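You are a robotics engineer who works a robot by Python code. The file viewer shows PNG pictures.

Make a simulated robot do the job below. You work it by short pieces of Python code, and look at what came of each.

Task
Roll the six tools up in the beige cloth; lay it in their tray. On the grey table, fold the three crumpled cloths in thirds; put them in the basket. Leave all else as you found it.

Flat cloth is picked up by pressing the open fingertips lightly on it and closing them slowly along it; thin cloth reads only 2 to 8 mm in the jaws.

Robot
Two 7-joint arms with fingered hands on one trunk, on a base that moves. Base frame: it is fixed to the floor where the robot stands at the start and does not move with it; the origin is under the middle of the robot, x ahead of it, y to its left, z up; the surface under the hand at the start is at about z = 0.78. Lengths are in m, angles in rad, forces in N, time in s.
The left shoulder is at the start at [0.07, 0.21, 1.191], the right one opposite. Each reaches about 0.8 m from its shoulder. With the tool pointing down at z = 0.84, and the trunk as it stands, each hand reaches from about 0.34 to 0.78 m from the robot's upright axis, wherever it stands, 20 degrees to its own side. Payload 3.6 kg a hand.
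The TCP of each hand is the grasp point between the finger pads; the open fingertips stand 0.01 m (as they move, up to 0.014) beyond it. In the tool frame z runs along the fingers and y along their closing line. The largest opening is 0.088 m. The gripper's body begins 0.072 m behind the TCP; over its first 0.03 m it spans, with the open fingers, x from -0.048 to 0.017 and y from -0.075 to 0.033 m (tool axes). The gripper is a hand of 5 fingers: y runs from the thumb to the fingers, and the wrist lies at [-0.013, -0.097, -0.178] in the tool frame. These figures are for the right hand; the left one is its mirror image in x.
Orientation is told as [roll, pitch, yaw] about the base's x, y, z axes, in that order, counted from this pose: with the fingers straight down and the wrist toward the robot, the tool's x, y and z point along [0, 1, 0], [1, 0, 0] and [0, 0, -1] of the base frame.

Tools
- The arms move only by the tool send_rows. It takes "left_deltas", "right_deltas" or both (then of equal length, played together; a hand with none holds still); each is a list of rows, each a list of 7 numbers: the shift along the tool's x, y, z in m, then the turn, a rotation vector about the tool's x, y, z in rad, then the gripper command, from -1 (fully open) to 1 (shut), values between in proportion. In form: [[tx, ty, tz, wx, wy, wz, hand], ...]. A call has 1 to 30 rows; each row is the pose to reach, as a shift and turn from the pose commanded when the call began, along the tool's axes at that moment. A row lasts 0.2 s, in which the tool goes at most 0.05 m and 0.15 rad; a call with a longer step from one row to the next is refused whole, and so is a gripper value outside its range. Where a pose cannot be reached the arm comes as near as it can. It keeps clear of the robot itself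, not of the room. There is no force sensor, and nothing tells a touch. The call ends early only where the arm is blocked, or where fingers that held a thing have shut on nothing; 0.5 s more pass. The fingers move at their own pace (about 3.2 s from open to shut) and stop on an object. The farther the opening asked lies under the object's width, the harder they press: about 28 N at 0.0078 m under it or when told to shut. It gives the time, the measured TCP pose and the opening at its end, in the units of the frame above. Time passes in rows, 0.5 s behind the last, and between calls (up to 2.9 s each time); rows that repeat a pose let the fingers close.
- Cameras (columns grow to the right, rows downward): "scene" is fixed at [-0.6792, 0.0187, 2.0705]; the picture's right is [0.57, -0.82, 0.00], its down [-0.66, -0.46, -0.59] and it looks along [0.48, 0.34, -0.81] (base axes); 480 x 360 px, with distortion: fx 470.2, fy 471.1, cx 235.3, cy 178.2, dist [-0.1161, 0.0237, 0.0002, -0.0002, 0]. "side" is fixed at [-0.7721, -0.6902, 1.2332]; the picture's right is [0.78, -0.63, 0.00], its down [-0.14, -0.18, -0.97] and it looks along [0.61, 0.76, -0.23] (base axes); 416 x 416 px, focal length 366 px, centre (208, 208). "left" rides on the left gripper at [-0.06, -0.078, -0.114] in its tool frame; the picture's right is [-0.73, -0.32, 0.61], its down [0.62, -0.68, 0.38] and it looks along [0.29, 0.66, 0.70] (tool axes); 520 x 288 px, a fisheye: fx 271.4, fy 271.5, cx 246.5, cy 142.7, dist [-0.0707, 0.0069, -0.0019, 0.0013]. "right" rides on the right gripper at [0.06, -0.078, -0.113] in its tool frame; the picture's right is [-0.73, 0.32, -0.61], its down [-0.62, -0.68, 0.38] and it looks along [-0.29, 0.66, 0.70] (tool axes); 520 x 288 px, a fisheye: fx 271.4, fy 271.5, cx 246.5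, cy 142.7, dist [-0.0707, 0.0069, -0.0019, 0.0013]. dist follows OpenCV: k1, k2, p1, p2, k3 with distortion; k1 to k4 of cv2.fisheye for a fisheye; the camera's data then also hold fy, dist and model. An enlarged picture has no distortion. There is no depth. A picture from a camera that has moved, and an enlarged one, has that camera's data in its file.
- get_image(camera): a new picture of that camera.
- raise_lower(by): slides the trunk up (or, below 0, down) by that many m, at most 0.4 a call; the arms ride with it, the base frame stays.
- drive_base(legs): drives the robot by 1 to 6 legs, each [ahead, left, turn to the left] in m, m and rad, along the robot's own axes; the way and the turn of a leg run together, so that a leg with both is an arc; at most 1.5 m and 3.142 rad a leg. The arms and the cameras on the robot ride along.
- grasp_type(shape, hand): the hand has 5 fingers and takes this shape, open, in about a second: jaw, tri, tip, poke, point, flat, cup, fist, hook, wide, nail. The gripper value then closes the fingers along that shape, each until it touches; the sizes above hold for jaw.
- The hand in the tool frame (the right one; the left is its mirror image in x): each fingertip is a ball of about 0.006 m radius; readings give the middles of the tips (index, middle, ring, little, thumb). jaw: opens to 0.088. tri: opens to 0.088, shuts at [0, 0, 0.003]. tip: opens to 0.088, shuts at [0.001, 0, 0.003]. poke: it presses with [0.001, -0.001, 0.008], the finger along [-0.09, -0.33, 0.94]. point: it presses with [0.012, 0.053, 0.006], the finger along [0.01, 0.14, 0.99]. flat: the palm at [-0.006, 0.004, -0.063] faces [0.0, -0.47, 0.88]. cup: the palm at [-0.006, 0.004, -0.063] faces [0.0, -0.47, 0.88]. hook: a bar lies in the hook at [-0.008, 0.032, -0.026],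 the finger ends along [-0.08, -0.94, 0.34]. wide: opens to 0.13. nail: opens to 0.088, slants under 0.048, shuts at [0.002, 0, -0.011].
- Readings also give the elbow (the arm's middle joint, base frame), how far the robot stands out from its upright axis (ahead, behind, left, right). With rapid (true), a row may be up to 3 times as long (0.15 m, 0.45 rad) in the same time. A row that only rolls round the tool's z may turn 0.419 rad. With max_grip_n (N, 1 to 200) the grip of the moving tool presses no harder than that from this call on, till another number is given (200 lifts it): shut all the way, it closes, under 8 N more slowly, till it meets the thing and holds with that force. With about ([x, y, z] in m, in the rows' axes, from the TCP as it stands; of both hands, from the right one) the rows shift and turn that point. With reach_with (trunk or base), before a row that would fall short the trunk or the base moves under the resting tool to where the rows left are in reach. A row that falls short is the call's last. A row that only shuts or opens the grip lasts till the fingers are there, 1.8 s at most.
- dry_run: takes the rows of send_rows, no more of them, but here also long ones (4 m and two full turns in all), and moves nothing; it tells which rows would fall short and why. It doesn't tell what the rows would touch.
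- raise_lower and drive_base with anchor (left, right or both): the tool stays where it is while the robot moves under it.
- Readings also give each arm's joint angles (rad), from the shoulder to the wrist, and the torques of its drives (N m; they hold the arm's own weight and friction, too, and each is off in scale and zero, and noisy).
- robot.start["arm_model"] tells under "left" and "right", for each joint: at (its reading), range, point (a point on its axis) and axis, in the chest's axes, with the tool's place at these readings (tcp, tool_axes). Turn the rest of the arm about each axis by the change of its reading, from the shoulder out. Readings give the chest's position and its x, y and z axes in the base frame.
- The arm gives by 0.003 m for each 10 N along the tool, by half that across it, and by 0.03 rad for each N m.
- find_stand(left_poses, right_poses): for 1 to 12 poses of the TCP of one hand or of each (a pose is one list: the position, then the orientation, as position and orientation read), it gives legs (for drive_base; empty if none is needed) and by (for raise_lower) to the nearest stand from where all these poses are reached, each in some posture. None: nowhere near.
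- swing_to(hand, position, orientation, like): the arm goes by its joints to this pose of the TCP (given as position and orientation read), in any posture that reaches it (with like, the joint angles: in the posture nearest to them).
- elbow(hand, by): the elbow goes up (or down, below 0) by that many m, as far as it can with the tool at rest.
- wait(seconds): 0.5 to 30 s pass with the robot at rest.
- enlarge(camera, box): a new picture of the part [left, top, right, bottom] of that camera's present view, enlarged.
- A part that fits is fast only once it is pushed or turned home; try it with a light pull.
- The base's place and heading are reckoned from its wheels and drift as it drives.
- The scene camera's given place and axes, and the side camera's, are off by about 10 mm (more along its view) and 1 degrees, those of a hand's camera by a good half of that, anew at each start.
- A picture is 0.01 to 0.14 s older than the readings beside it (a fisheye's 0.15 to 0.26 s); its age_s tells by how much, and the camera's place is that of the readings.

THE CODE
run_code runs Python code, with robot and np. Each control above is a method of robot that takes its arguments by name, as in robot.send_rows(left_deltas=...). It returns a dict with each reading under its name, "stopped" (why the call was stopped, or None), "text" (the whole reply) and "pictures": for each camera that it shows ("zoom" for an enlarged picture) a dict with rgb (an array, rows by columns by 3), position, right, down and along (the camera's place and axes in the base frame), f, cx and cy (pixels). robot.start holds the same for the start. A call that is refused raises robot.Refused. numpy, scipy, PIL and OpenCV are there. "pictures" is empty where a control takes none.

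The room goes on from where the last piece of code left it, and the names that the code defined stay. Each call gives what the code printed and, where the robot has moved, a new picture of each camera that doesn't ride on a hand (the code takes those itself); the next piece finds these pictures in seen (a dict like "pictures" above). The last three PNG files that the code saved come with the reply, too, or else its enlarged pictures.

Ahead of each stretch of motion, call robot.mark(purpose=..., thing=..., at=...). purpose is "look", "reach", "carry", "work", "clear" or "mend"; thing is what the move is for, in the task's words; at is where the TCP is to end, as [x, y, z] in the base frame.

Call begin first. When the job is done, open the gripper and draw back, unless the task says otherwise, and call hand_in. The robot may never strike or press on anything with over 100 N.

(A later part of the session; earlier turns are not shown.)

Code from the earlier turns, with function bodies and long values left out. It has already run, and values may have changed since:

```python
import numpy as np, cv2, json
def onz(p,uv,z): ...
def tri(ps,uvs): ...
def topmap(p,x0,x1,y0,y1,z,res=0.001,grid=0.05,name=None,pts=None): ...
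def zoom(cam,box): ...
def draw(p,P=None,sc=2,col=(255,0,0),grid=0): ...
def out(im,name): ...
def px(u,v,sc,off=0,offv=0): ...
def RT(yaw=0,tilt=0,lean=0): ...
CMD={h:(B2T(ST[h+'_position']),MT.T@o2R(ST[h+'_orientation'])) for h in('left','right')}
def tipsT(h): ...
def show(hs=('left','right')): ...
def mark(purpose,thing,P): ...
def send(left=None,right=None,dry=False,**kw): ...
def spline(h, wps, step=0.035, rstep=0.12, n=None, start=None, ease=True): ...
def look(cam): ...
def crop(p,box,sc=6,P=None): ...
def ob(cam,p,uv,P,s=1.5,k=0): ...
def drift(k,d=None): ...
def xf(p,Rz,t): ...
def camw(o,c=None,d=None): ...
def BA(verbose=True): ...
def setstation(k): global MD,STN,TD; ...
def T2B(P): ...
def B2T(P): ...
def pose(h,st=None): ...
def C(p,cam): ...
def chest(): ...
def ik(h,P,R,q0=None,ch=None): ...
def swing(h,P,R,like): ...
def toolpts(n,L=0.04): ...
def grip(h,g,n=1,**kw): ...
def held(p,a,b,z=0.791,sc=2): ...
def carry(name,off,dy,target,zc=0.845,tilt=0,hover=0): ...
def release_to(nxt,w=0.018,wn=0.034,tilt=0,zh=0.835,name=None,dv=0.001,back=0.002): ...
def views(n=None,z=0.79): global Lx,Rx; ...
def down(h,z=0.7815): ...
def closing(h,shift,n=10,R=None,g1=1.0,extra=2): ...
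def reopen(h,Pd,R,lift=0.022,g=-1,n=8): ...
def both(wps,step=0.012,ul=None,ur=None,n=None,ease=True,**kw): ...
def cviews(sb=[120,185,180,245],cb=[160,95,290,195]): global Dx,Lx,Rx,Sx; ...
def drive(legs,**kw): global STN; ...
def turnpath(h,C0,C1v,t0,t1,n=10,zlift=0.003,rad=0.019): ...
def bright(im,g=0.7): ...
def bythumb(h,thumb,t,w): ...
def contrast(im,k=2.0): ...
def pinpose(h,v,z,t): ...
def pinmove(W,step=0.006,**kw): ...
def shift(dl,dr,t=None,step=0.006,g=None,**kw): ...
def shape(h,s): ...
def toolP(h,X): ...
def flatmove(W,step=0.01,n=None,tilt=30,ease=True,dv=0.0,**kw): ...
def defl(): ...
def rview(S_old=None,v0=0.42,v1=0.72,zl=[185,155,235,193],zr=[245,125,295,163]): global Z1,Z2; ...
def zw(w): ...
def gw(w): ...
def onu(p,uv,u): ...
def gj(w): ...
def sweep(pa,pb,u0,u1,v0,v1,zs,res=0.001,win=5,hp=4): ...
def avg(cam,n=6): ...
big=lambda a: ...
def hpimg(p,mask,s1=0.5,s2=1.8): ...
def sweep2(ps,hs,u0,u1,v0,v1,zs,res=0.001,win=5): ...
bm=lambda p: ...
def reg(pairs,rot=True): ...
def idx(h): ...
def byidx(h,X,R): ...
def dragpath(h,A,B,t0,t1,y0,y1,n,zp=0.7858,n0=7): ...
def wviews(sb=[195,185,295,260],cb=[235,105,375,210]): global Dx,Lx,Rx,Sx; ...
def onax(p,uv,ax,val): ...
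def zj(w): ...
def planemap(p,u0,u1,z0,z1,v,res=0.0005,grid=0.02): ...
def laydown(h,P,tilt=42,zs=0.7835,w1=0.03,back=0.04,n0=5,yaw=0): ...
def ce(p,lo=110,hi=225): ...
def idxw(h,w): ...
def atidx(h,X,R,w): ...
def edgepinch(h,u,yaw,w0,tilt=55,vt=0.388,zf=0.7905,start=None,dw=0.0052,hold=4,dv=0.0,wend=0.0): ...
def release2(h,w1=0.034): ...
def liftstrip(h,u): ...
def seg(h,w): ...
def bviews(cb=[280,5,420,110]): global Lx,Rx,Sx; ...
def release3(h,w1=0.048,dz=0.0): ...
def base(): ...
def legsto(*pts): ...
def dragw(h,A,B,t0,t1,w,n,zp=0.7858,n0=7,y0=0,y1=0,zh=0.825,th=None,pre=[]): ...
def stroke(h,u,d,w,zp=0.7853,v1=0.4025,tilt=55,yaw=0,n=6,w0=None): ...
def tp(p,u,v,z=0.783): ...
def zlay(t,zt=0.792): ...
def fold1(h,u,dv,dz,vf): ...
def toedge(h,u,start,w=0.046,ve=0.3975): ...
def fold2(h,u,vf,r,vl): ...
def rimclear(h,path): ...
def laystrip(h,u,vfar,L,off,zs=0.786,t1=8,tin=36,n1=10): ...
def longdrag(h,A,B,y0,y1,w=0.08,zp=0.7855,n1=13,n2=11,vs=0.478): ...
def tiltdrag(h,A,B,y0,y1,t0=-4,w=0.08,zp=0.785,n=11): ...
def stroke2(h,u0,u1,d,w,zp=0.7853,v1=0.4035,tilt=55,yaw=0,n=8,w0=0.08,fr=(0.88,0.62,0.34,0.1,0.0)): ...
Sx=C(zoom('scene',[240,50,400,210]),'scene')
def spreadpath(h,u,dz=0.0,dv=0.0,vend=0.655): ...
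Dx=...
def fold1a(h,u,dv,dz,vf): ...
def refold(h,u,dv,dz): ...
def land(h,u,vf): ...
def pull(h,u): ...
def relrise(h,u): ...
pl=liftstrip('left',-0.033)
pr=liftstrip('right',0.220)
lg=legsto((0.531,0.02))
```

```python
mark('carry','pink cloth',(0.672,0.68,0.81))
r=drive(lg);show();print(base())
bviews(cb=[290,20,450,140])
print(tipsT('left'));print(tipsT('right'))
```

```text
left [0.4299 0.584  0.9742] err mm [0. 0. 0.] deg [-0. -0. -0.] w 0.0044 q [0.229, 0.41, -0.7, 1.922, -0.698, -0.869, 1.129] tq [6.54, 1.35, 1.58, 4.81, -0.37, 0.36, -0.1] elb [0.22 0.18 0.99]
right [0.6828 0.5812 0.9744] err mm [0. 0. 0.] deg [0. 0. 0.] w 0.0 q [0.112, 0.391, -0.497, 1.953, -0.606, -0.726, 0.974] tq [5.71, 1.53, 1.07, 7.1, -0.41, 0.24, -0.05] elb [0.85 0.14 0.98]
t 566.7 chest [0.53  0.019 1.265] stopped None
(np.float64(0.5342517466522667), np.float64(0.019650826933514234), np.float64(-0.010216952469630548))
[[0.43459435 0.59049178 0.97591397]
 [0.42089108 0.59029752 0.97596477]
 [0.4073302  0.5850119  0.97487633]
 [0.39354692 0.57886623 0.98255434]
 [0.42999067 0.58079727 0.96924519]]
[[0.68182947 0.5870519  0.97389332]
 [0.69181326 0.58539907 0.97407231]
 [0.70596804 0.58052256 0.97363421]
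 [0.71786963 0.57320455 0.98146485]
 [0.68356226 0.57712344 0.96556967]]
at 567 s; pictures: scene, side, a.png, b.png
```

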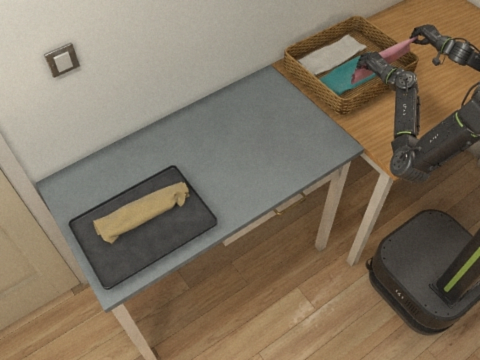

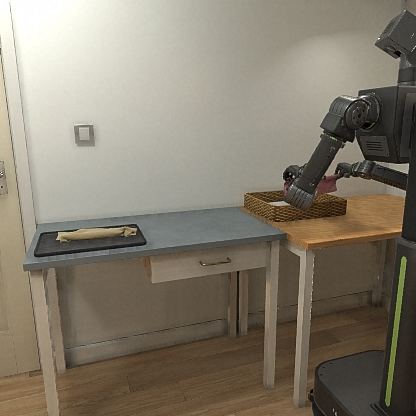

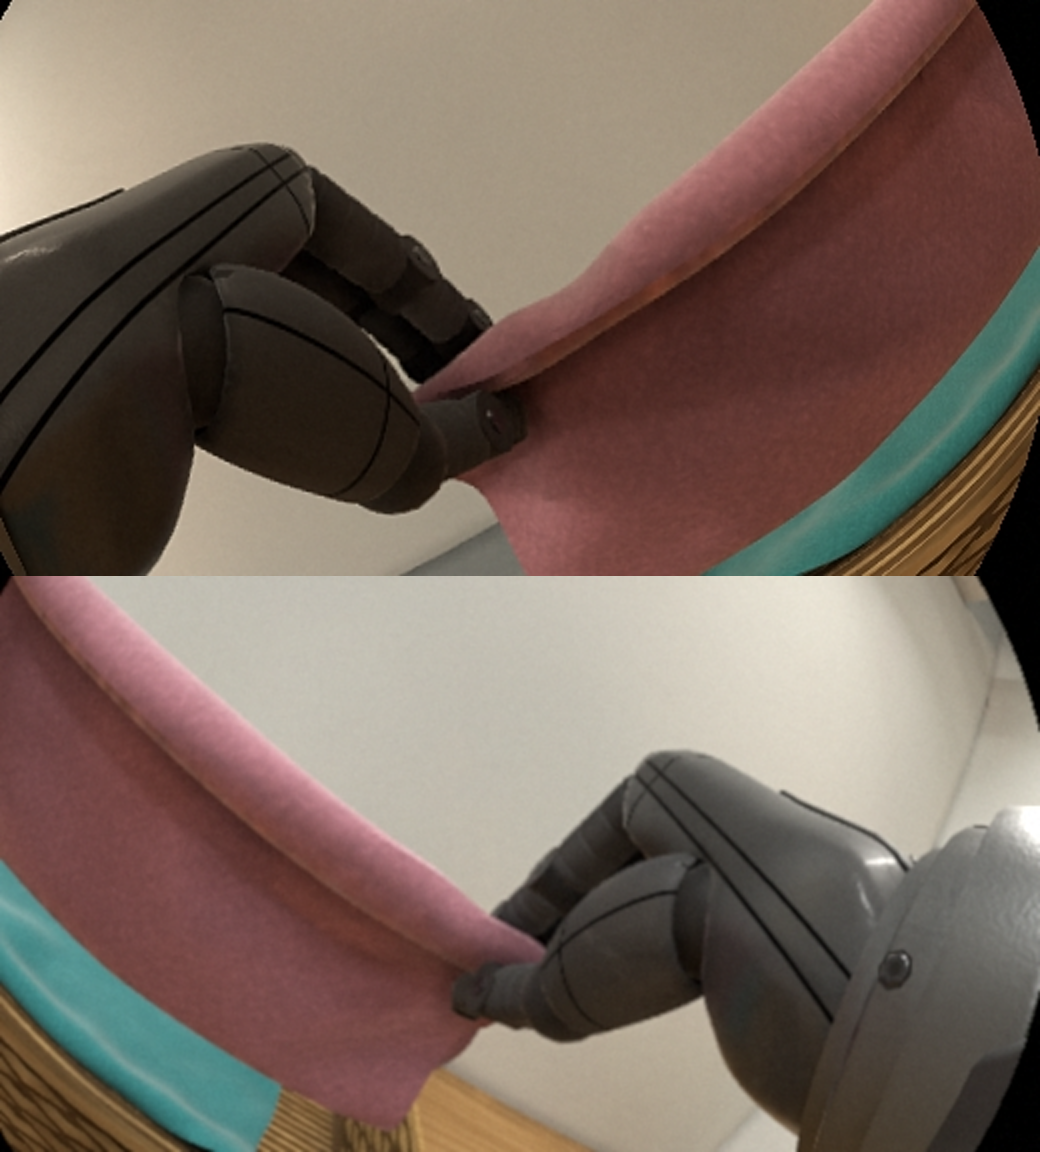

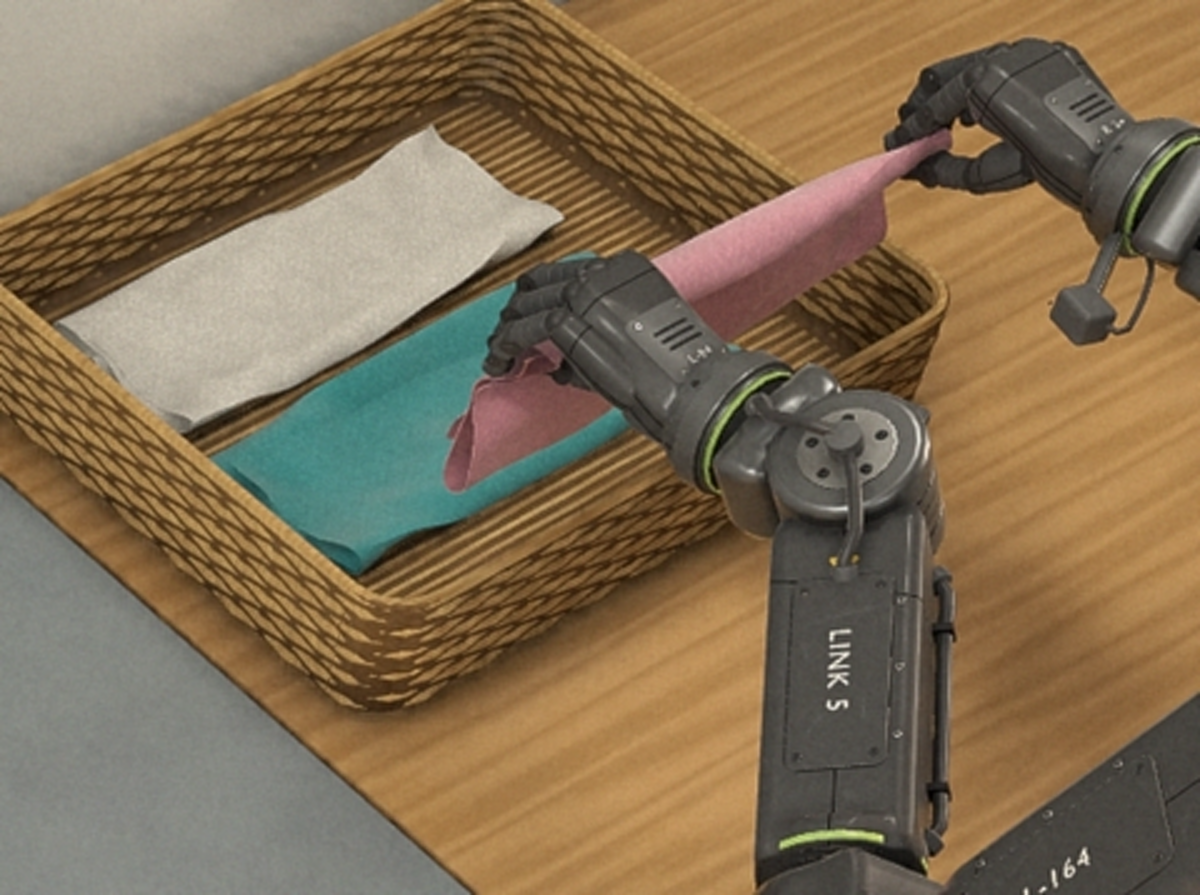

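```python
tl,tr=tipsT('left'),tipsT('right')
A=C(zoom('scene',[345,52,385,82]),'scene');B=C(zoom('scene',[398,24,438,54]),'scene')
ia=draw(A,tl,2.0);ib=draw(B,tr,2.0)
out(ia,'a.png');out(ib,'b.png')
```

```text
at 567 s; pictures: a.png, b.png
```

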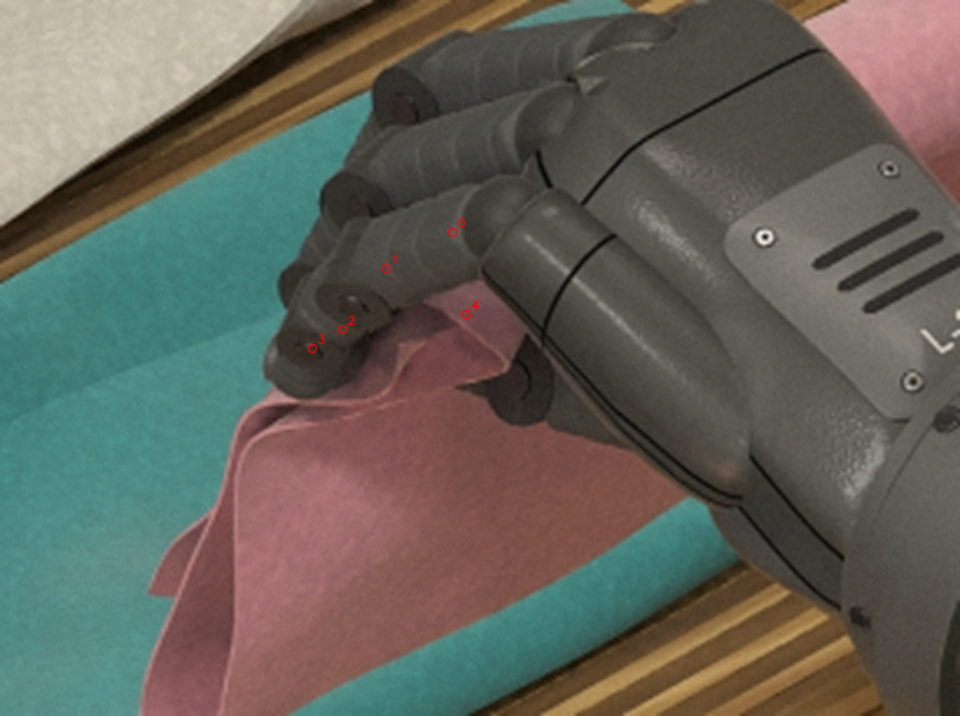

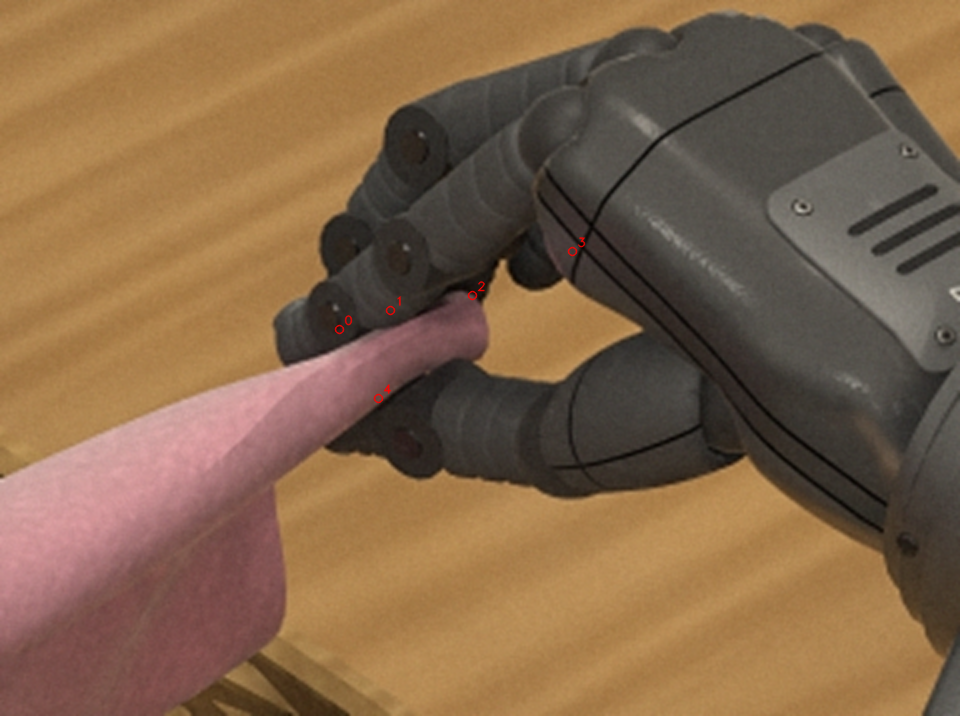

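```python
oa=onz(A,px(294,362,2.0),tl[3][2]);ob=onz(B,px(305,336,2.0),tr[0][2]);oc=onz(B,px(536,262,2.0),tr[3][2])
print(oa-tl[3],ob-tr[0],oc-tr[3])
reg([(tl[3],oa),(tr[0],ob),(tr[3],oc)],rot=False)
show()
for vfar,zs in [(0.764,0.799),(0.80,0.799)]:
    pl=laystrip('left',0.416,vfar,0.082,0.008,zs,t1=12);pr=laystrip('right',0.669,vfar,0.080,0.008,zs,t1=12)
    print(vfar,rimclear('left',pl),rimclear('right',pr))
    print(send(pl,pr,dry=True)[:160])
for P,R,g in pl: print(np.round(P,3),end='')
```

```text
[-4.31559551e-03 -5.76882837e-04  1.11022302e-16] [-0.00582955  0.00210025  0.        ] [-6.73153732e-03  1.55787133e-03  1.11022302e-16]
shift [-0.0056  0.001 ] rot deg 0.0 res mm [[-1.3, 1.6], [0.2, -1.1], [1.1, -0.5]]
left [0.4243 0.5851 0.9742] err mm [0. 0. 0.] deg [-0. -0. -0.] w 0.0044 q [0.229, 0.41, -0.7, 1.922, -0.698, -0.869, 1.129] tq [6.54, 1.35, 1.58, 4.81, -0.37, 0.36, -0.1] elb [0.21 0.18 0.99]
right [0.6771 0.5822 0.9744] err mm [0. 0. 0.] deg [0. 0. 0.] w 0.0 q [0.112, 0.391, -0.497, 1.953, -0.606, -0.726, 0.974] tq [5.71, 1.53, 1.07, 7.1, -0.41, 0.24, -0.05] elb [0.84 0.14 0.98]
t 566.7 chest [0.524 0.02  1.265] stopped None
0.764 {'cam': 0.031, 'wrist': 0.055, 'cuff': 0.032, 'thenar': 0.046, 'little': 0.023} {'cam': 0.032, 'wrist': 0.055, 'cuff': 0.033, 'thenar': 0.048, 'little': 0.022}
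every row is in reach
left fingertips at the last pose, as now bent (base frame): [[0.663, 0.512, 0.81], [0.651, 0.516, 0.81], [0.636, 0.516, 0.812], [0.623, 0.
0.8 {'cam': 0.047, 'wrist': 0.058, 'cuff': 0.05, 'thenar': 0.054, 'little': 0.023} {'cam': 0.048, 'wrist': 0.058, 'cuff': 0.05, 'thenar': 0.053, 'little': 0.022}
every row is in reach
left fingertips at the last pose, as now bent (base frame): [[0.676, 0.545, 0.81], [0.664, 0.55, 0.81], [0.648, 0.55, 0.812], [0.636, 0.55
[0.424 0.597 0.974][0.423 0.621 0.973][0.422 0.652 0.971][0.421 0.68  0.967][0.419 0.705 0.962][0.419 0.728 0.956][0.418 0.749 0.943][0.417 0.767 0.92 ][0.416 0.779 0.899][0.416 0.784 0.889][0.416 0.782 0.886][0.416 0.777 0.879][0.416 0.771 0.869][0.416 0.764 0.86 ][0.416 0.758 0.851][0.416 0.751 0.843][0.416 0.743 0.834][0.416 0.733 0.824][0.416 0.724 0.816][0.416 0.72  0.812]
at 567 s; pictures: scene, side
```

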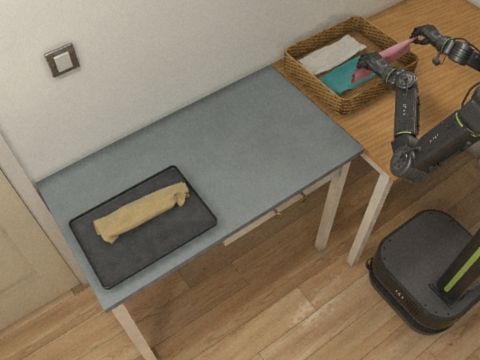

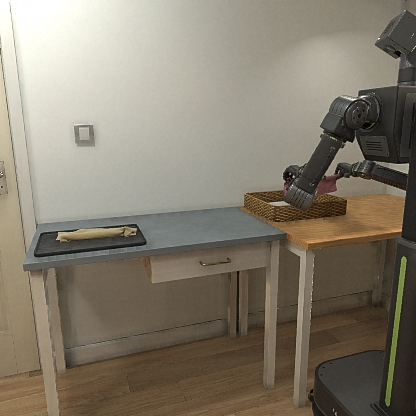

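```python
def laystrip2(h,u,vfar,L,off,zs,t1=8,tin=34):
    s,c=np.sin(np.radians(t1)),np.cos(np.radians(t1));zp=zs+0.0095+0.0065*s+0.002*c
    v0=vfar-0.008-off;P=CMD[h][0]
    a=spline(h,[((0.3*P[0]+0.7*u,v0-0.05,zs+L+0.07),RT(0,tin+5),1),((u,v0,zs+L-0.002),RT(0,tin),1)],n=11)
    return a+spline(h,[((u,vfar-0.012-0.27*L,zs+0.78*L),RT(0,0.68*tin+0.32*t1),1),((u,vfar-0.72*L,zs+0.43*L),RT(0,0.25*tin+0.75*t1),1),((u,vfar-L+0.001,zp),RT(0,t1),1)],n=10,start=a[-1])
pl=laystrip2('left',0.417,0.768,0.084,0.002,0.800);pr=laystrip2('right',0.670,0.768,0.080,0.002,0.800)
print(rimclear('left',pl),rimclear('right',pr));t=send(pl,pr,dry=True);print(t[:60])
if t.startswith('every'):
    mark('carry','pink cloth',pr[-1][0])
    r=send(pl,pr);show()
    bviews()
```

```text
{'cam': 0.041, 'wrist': 0.064, 'cuff': 0.042, 'thenar': 0.053, 'little': 0.024} {'cam': 0.042, 'wrist': 0.061, 'cuff': 0.044, 'thenar': 0.053, 'little': 0.021}
every row is in reach
left fingertips at the last pose, as n
left [0.4189 0.6857 0.8118] err mm [ 1.9  0.7 -0.6] deg [ 0.   0.1 -0.1] w 0.0044 q [0.712, 0.185, -0.817, 0.935, 0.094, -0.756, 0.768] tq [10.73, 1.45, 1.6, 3.96, -0.15, 0.28, -0.15] elb [0.28 0.31 1.05]
right [0.6717 0.6903 0.8114] err mm [ 1.7  1.3 -1. ] deg [0.1 0.  0. ] w 0.0 q [0.7, 0.19, -0.719, 0.904, 0.136, -0.707, 0.623] tq [10.58, -0.33, 0.54, 6.76, -0.32, 0.23, 0.0] elb [0.78 0.3  1.05]
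t 571.8 chest [0.526 0.022 1.265] stopped None
at 572 s; pictures: scene, side, a.png, b.png
```

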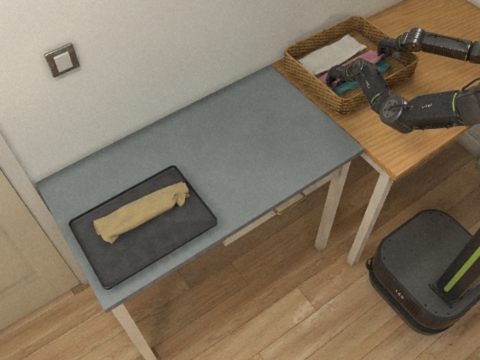

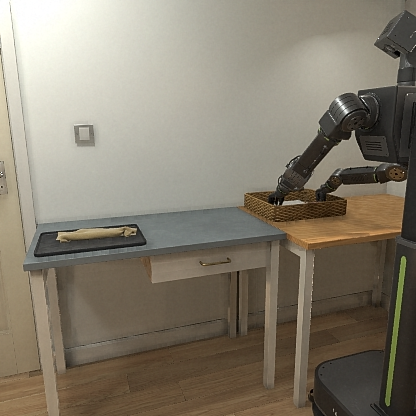

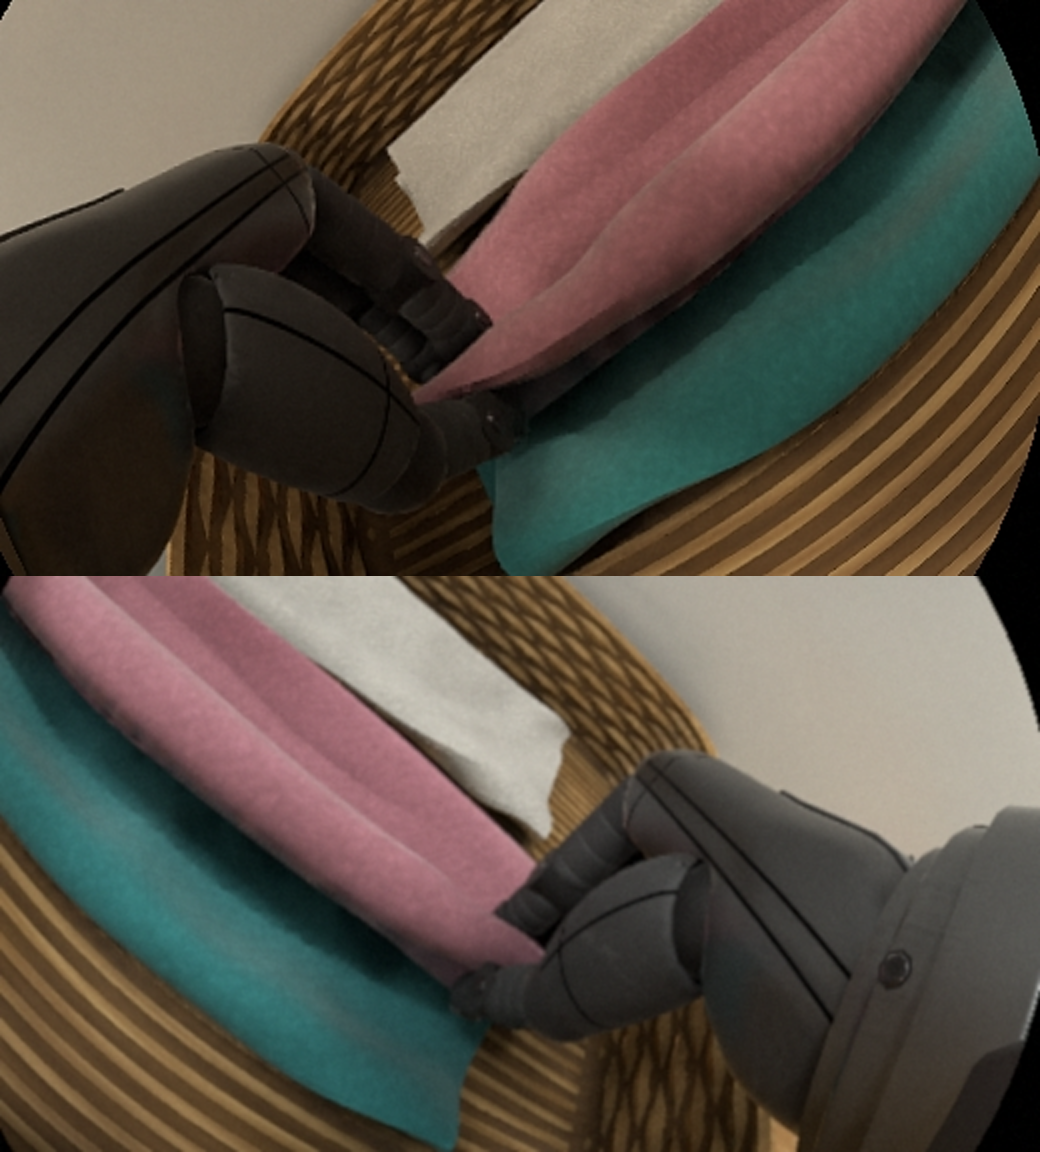

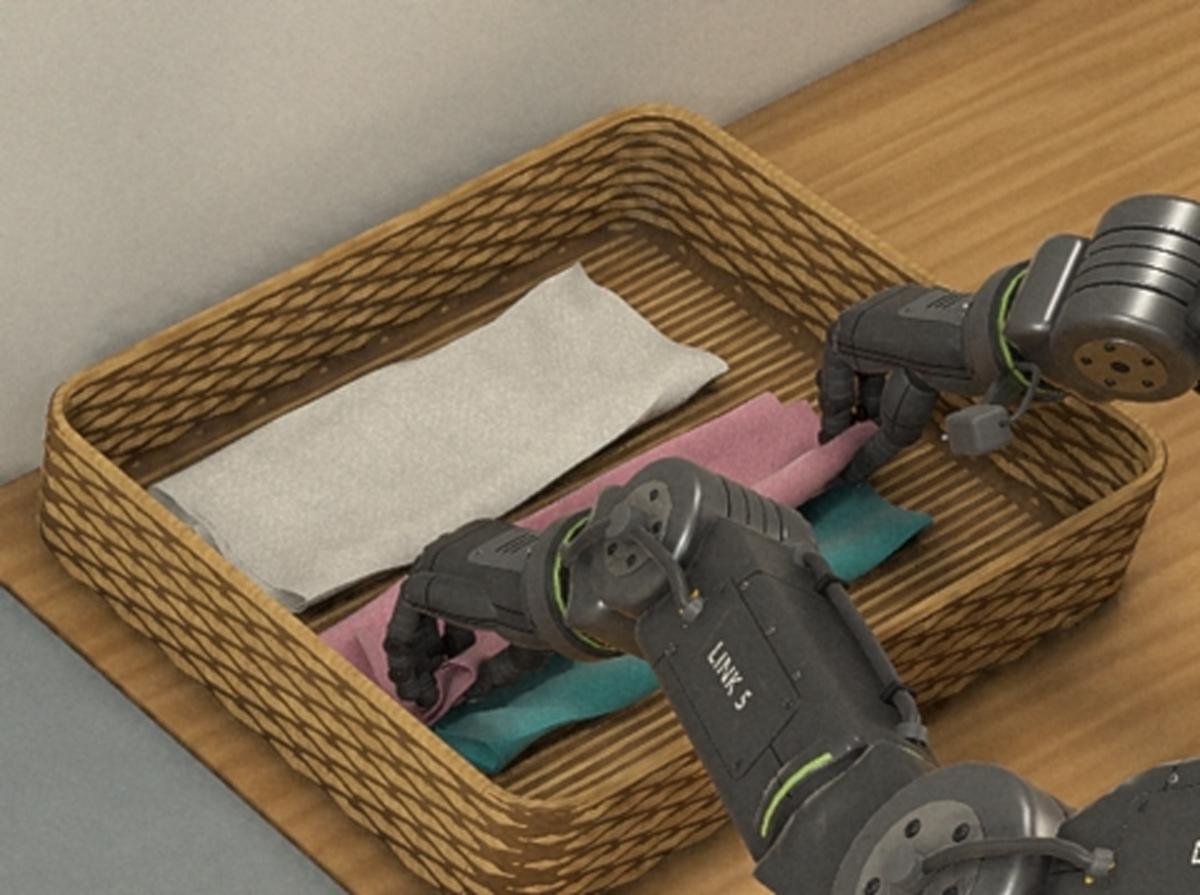

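```python
def relup(h):
    a=release3(h,0.054,dz=0.002);P=a[-1][0]
    b=spline(h,[((P[0],P[1]-0.001,P[2]+0.03),RT(0,8),gj(0.056)),((P[0],P[1]-0.015,0.915),RT(0,12),gj(0.06))],n=7,start=a[-1])
    return a,b
al,bl=relup('left');ar,br=relup('right')
print(rimclear('left',al+bl),rimclear('right',ar+br))
for P,R,g in al[-2:]: print(np.round(P,3),np.round(P+R@np.array([0,-0.033,0.002]),3),np.round(P+R@np.array([0,-0.052,-0.06]),3))
print(send(al+bl,ar+br,dry=True)[:40])
```

```text
{'cam': 0.041, 'wrist': 0.065, 'cuff': 0.037, 'thenar': 0.031, 'little': 0.024} {'cam': 0.042, 'wrist': 0.065, 'cuff': 0.038, 'thenar': 0.035, 'little': 0.021}
[0.417 0.663 0.817] [0.417 0.63  0.811] [0.417 0.603 0.869]
[0.417 0.66  0.818] [0.417 0.627 0.811] [0.417 0.6   0.87 ]
every row is in reach
left fingertips at
at 572 s; pictures: scene, side
```

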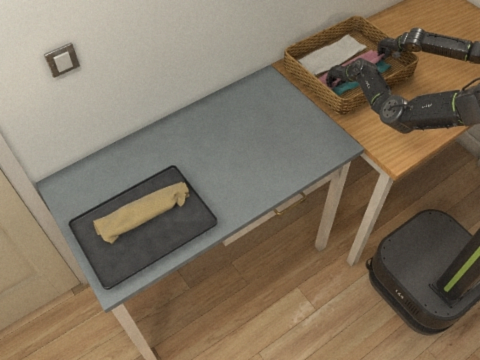

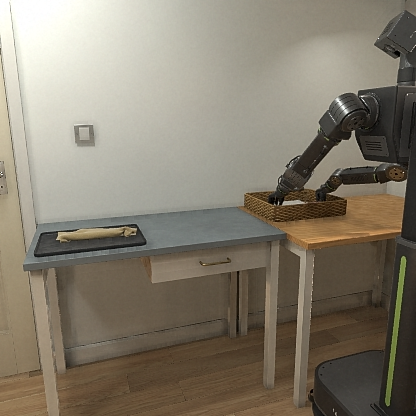

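```python
mark('clear','pink cloth',br[-1][0])
r=send(al,ar);show()
bviews()
```

```text
left [0.4189 0.6605 0.8179] err mm [ 1.9  0.7 -0. ] deg [ 0.   0.1 -0.1] w 0.0529 q [0.632, 0.25, -0.808, 1.133, 0.066, -0.853, 0.798] tq [10.0, 1.14, 1.73, 4.29, -0.16, 0.34, -0.13] elb [0.26 0.29 1.03]
right [0.6718 0.6646 0.817 ] err mm [ 1.8  0.8 -0.9] deg [0.1 0.1 0.1] w 0.054 q [0.62, 0.267, -0.738, 1.112, 0.117, -0.801, 0.684] tq [10.22, 0.14, 0.92, 6.52, -0.25, 0.35, -0.02] elb [0.8  0.28 1.03]
t 574.1 chest [0.527 0.022 1.265] stopped None
at 574 s; pictures: scene, side, a.png, b.png
```

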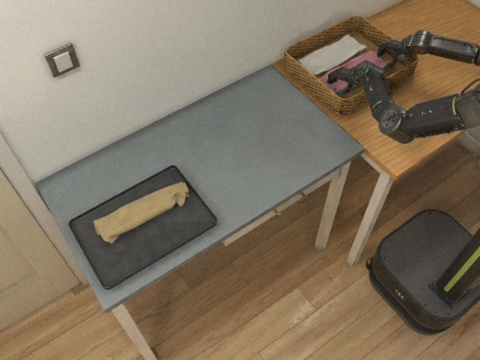

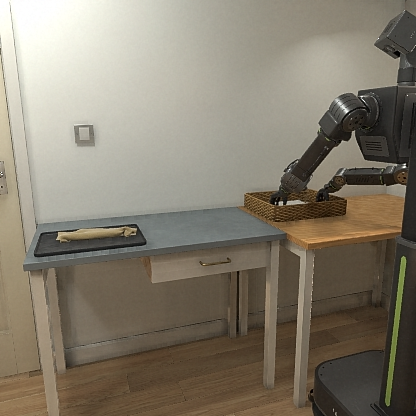

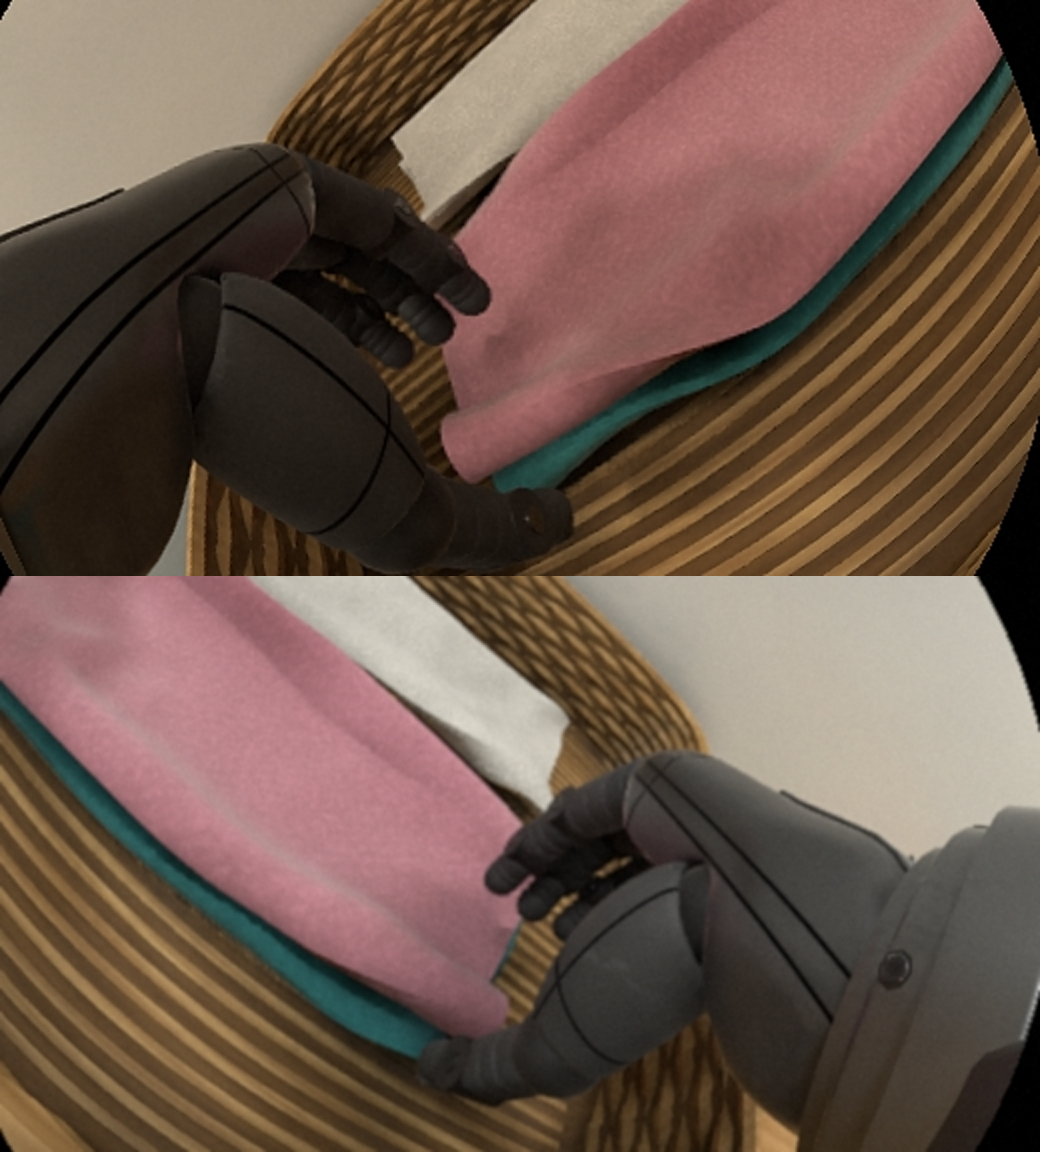

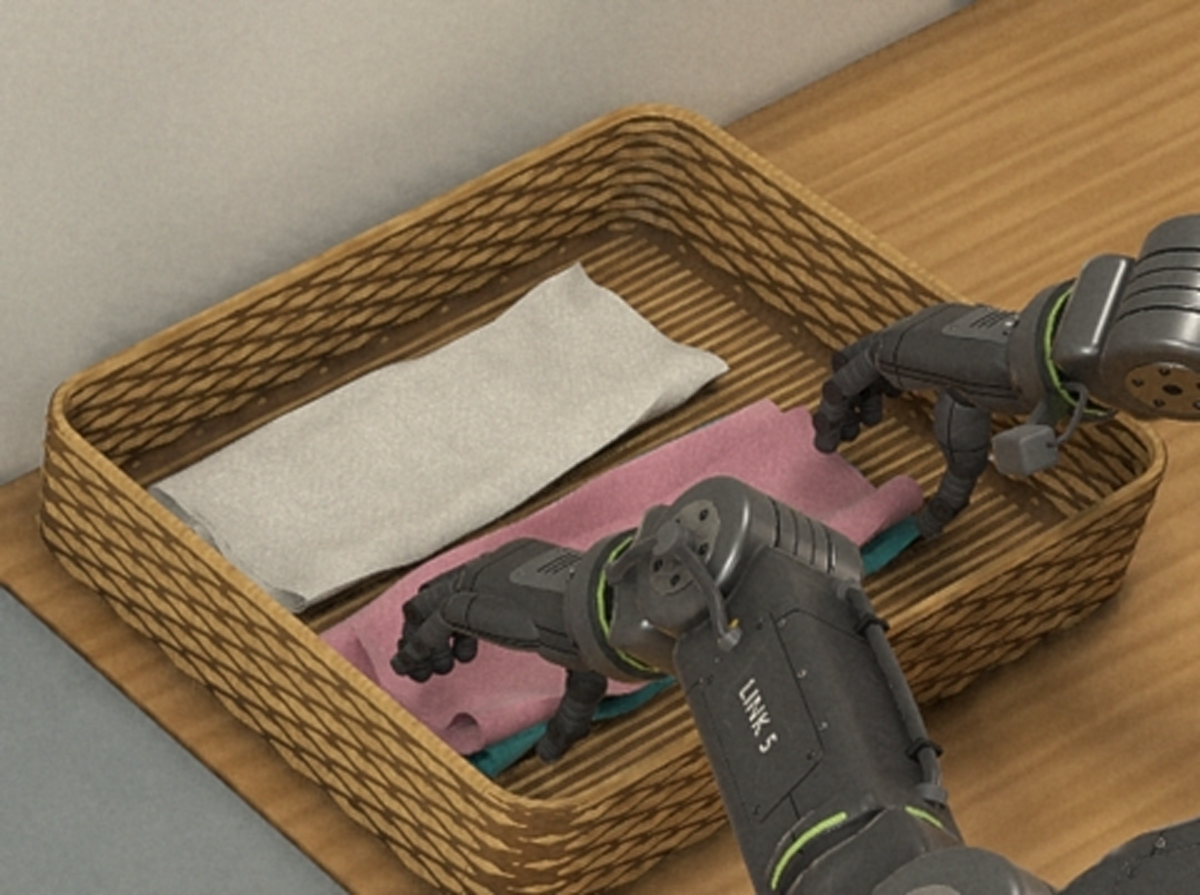

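```python
def away(h,u):
    P=CMD[h][0]
    return spline(h,[((P[0],P[1]-0.001,P[2]+0.035),RT(0,8),gj(0.056)),((P[0],P[1]-0.02,0.925),RT(0,11),gj(0.066)),((0.5*(P[0]+u),0.53,0.965),RT(0,16),gj(0.082)),((u,0.39,0.965),RT(0,20),-1)],n=18)
pl=away('left',0.375);pr=away('right',0.70)
print(rimclear('left',pl),rimclear('right',pr));t=send(pl,pr,dry=True);print(t[:60])
if t.startswith('every'):
    mark('clear','pink cloth',pr[-1][0])
    r=send(pl,pr);show()
    bviews()
    T1=C(zoom('scene',[60,155,230,295]),'scene');out(draw(T1,None,2.2),'c.png')
```

```text
{'cam': 0.052, 'wrist': 0.08, 'cuff': 0.045, 'thenar': 0.035, 'little': 0.029} {'cam': 0.052, 'wrist': 0.079, 'cuff': 0.046, 'thenar': 0.039, 'little': 0.026}
left hand would fall short: row 17, 18 (row 17: joint 4, 6 a
at 574 s; pictures: scene, side
```

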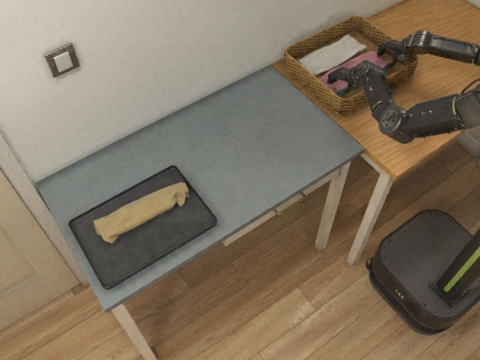

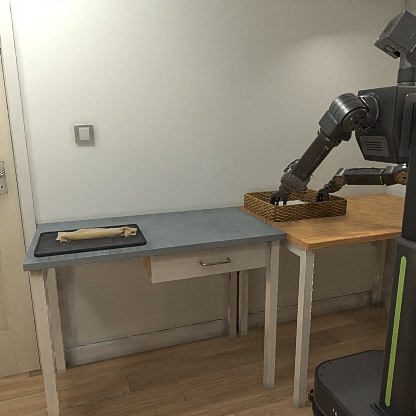

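```python
def away(h,u):
    P=CMD[h][0]
    return spline(h,[((P[0],P[1]-0.001,P[2]+0.035),RT(0,8),gj(0.056)),((P[0],P[1]-0.02,0.925),RT(0,12),gj(0.066)),((0.5*(P[0]+u),0.55,0.96),RT(0,21),gj(0.082)),((u,0.44,0.955),RT(0,30),-1)],n=17)
pl=away('left',0.375);pr=away('right',0.70)
print(rimclear('left',pl),rimclear('right',pr));t=send(pl,pr,dry=True);print(t[:60])
if t.startswith('every'):
    mark('clear','pink cloth',pr[-1][0])
    r=send(pl,pr);show()
    bviews()
    T1=C(zoom('scene',[60,155,230,295]),'scene');out(draw(T1,None,2.2),'c.png')
```

```text
{'cam': 0.051, 'wrist': 0.079, 'cuff': 0.044, 'thenar': 0.035, 'little': 0.029} {'cam': 0.051, 'wrist': 0.079, 'cuff': 0.045, 'thenar': 0.038, 'little': 0.026}
every row is in reach
left fingertips at the last pose, as n
left [0.3773 0.4406 0.955 ] err mm [ 2.3  0.6 -0. ] deg [ 0.   0.1 -0. ] w 0.0814 q [-0.009, 0.768, -0.773, 2.389, -0.518, -1.194, 1.169] tq [2.75, 5.03, 1.65, 4.63, -0.48, 0.35, -0.03] elb [0.12 0.11 1.03]
right [0.7017 0.4408 0.9547] err mm [ 1.7  0.8 -0.3] deg [-0.3  0.  -0.1] w 0.0862 q [-0.127, 0.745, -0.597, 2.389, -0.45, -1.075, 1.07] tq [2.3, 2.62, 0.71, 7.29, -0.57, 0.16, -0.07] elb [0.93 0.08 1.03]
t 578.1 chest [0.526 0.019 1.265] stopped None
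at 580 s; pictures: scene, side, a.png, b.png, c.png
```

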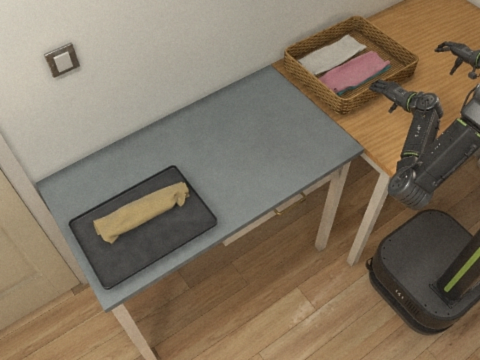

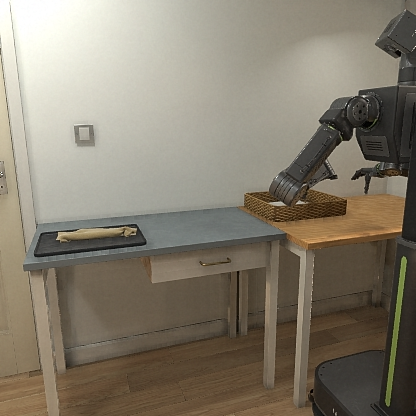

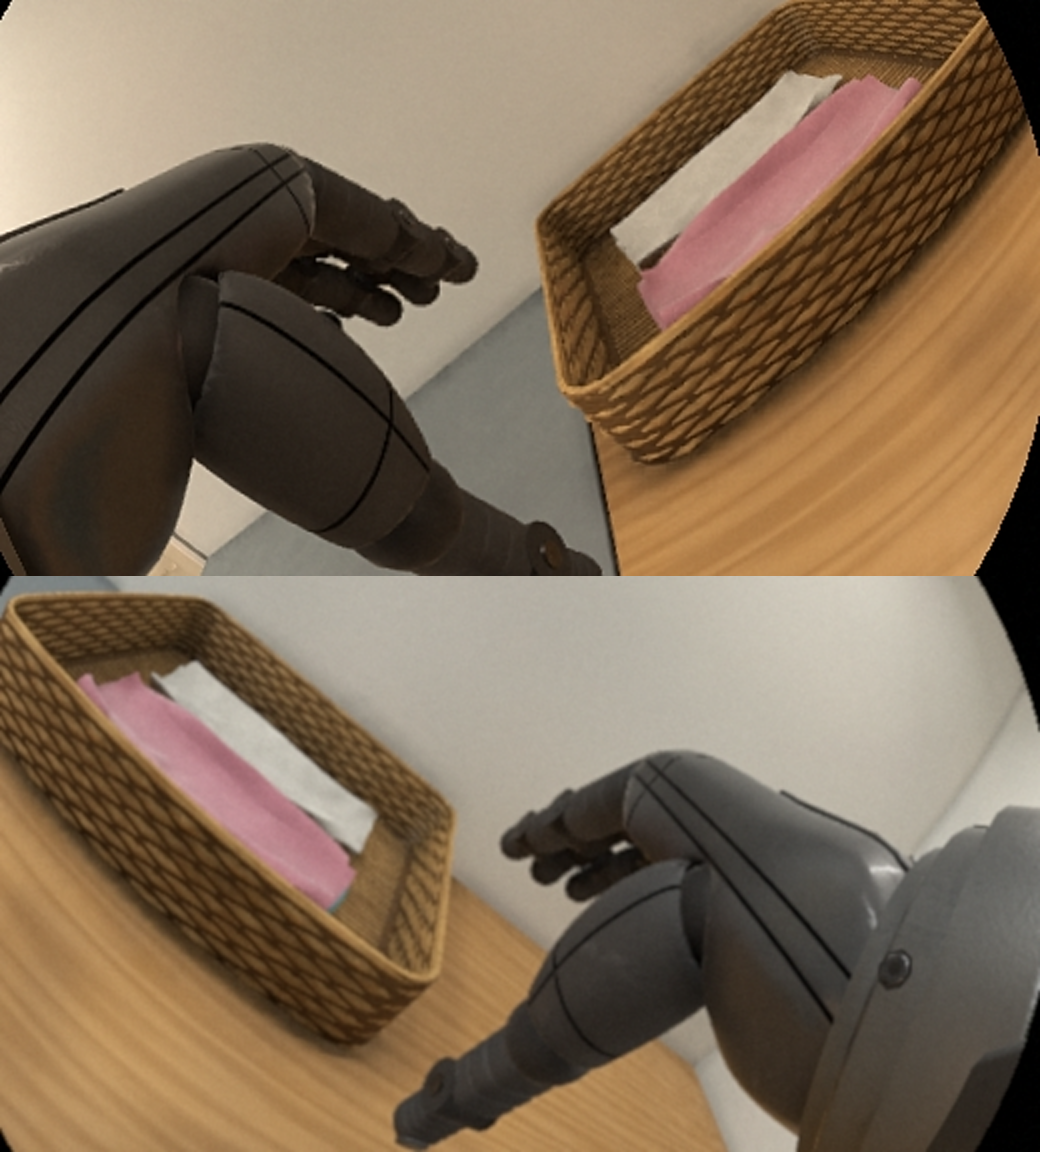

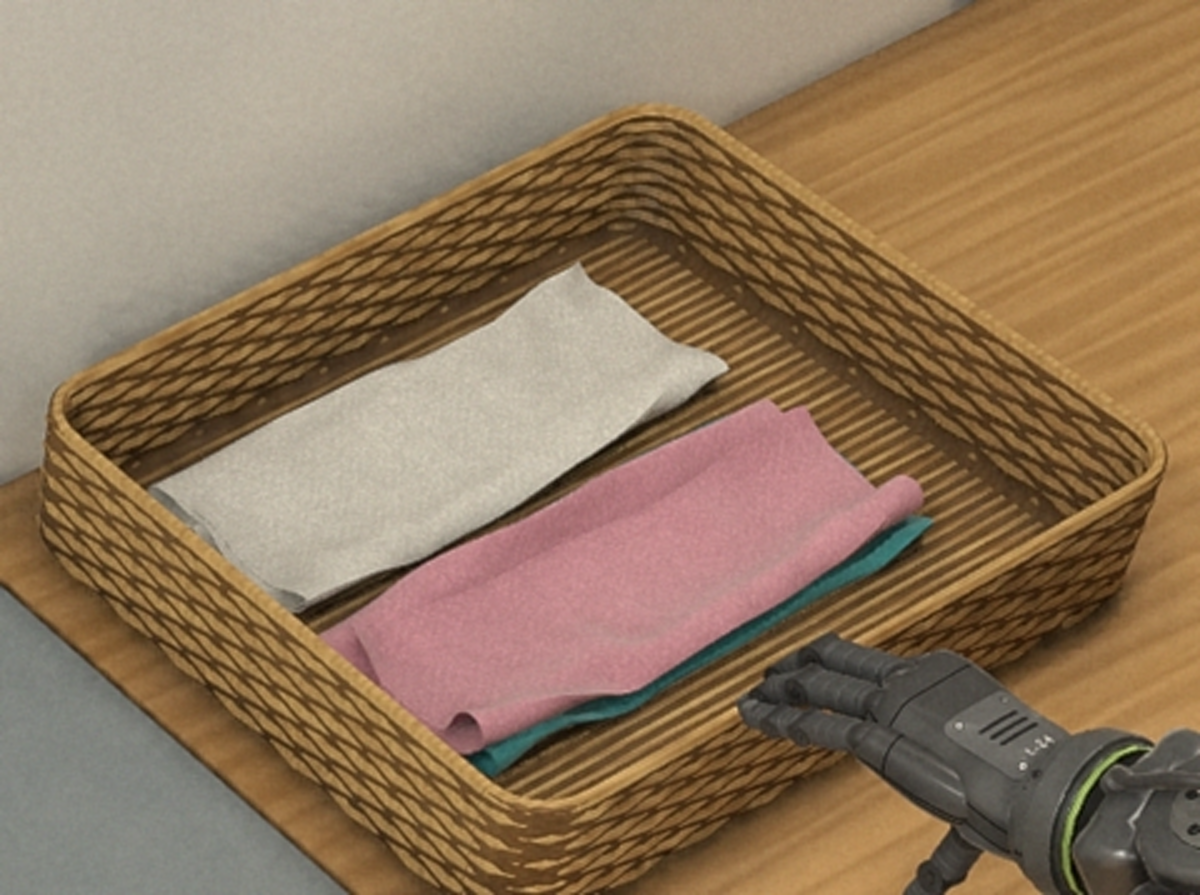

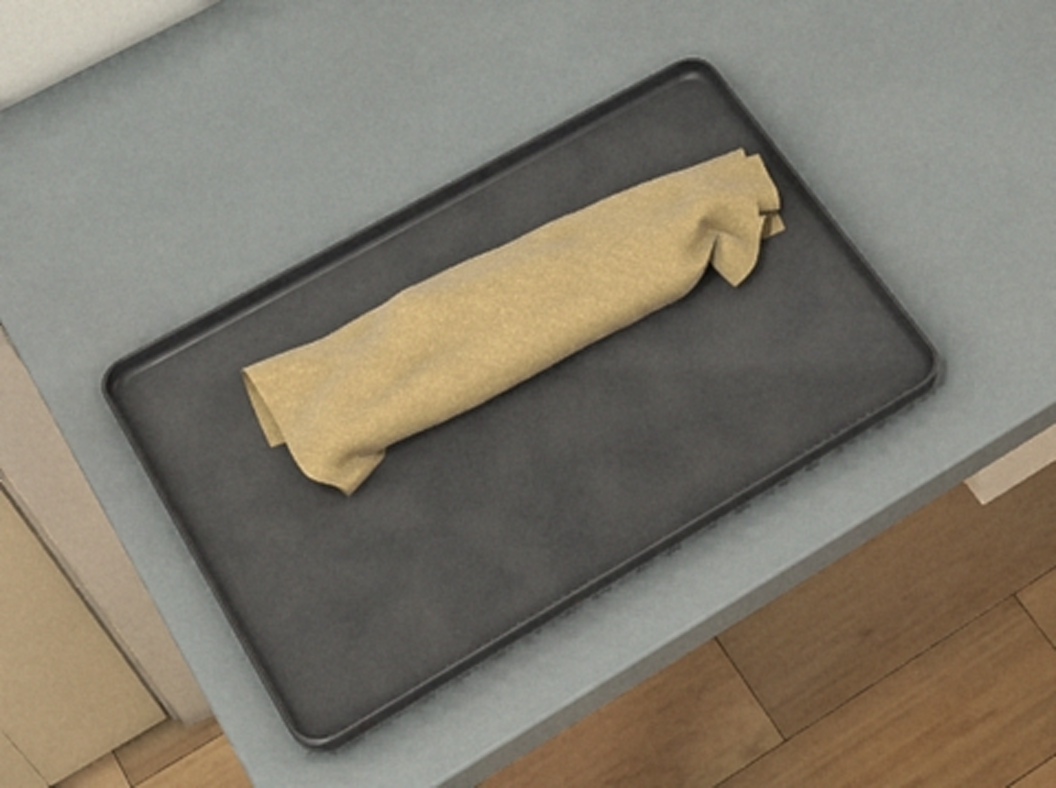

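```python
s0=robot.start['pictures'];s1=robot.get_image(camera='scene')['pictures']['scene']['rgb'];d1=robot.get_image(camera='side')['pictures']['side']['rgb']
up=lambda a,k:cv2.resize(np.ascontiguousarray(a).astype(np.uint8),None,fx=k,fy=k,interpolation=cv2.INTER_CUBIC)
out(np.vstack([up(s0['scene']['rgb'],1.7),up(s1,1.7)]),'a.png')
out(np.hstack([up(s0['side']['rgb'],1.6),up(d1,1.6)]),'b.png')
out(topmap(Sx,0.32,0.77,0.55,0.93,0.80,0.00045,0.02),'c.png')
```

```text
at 582 s; pictures: a.png, b.png, c.png
```

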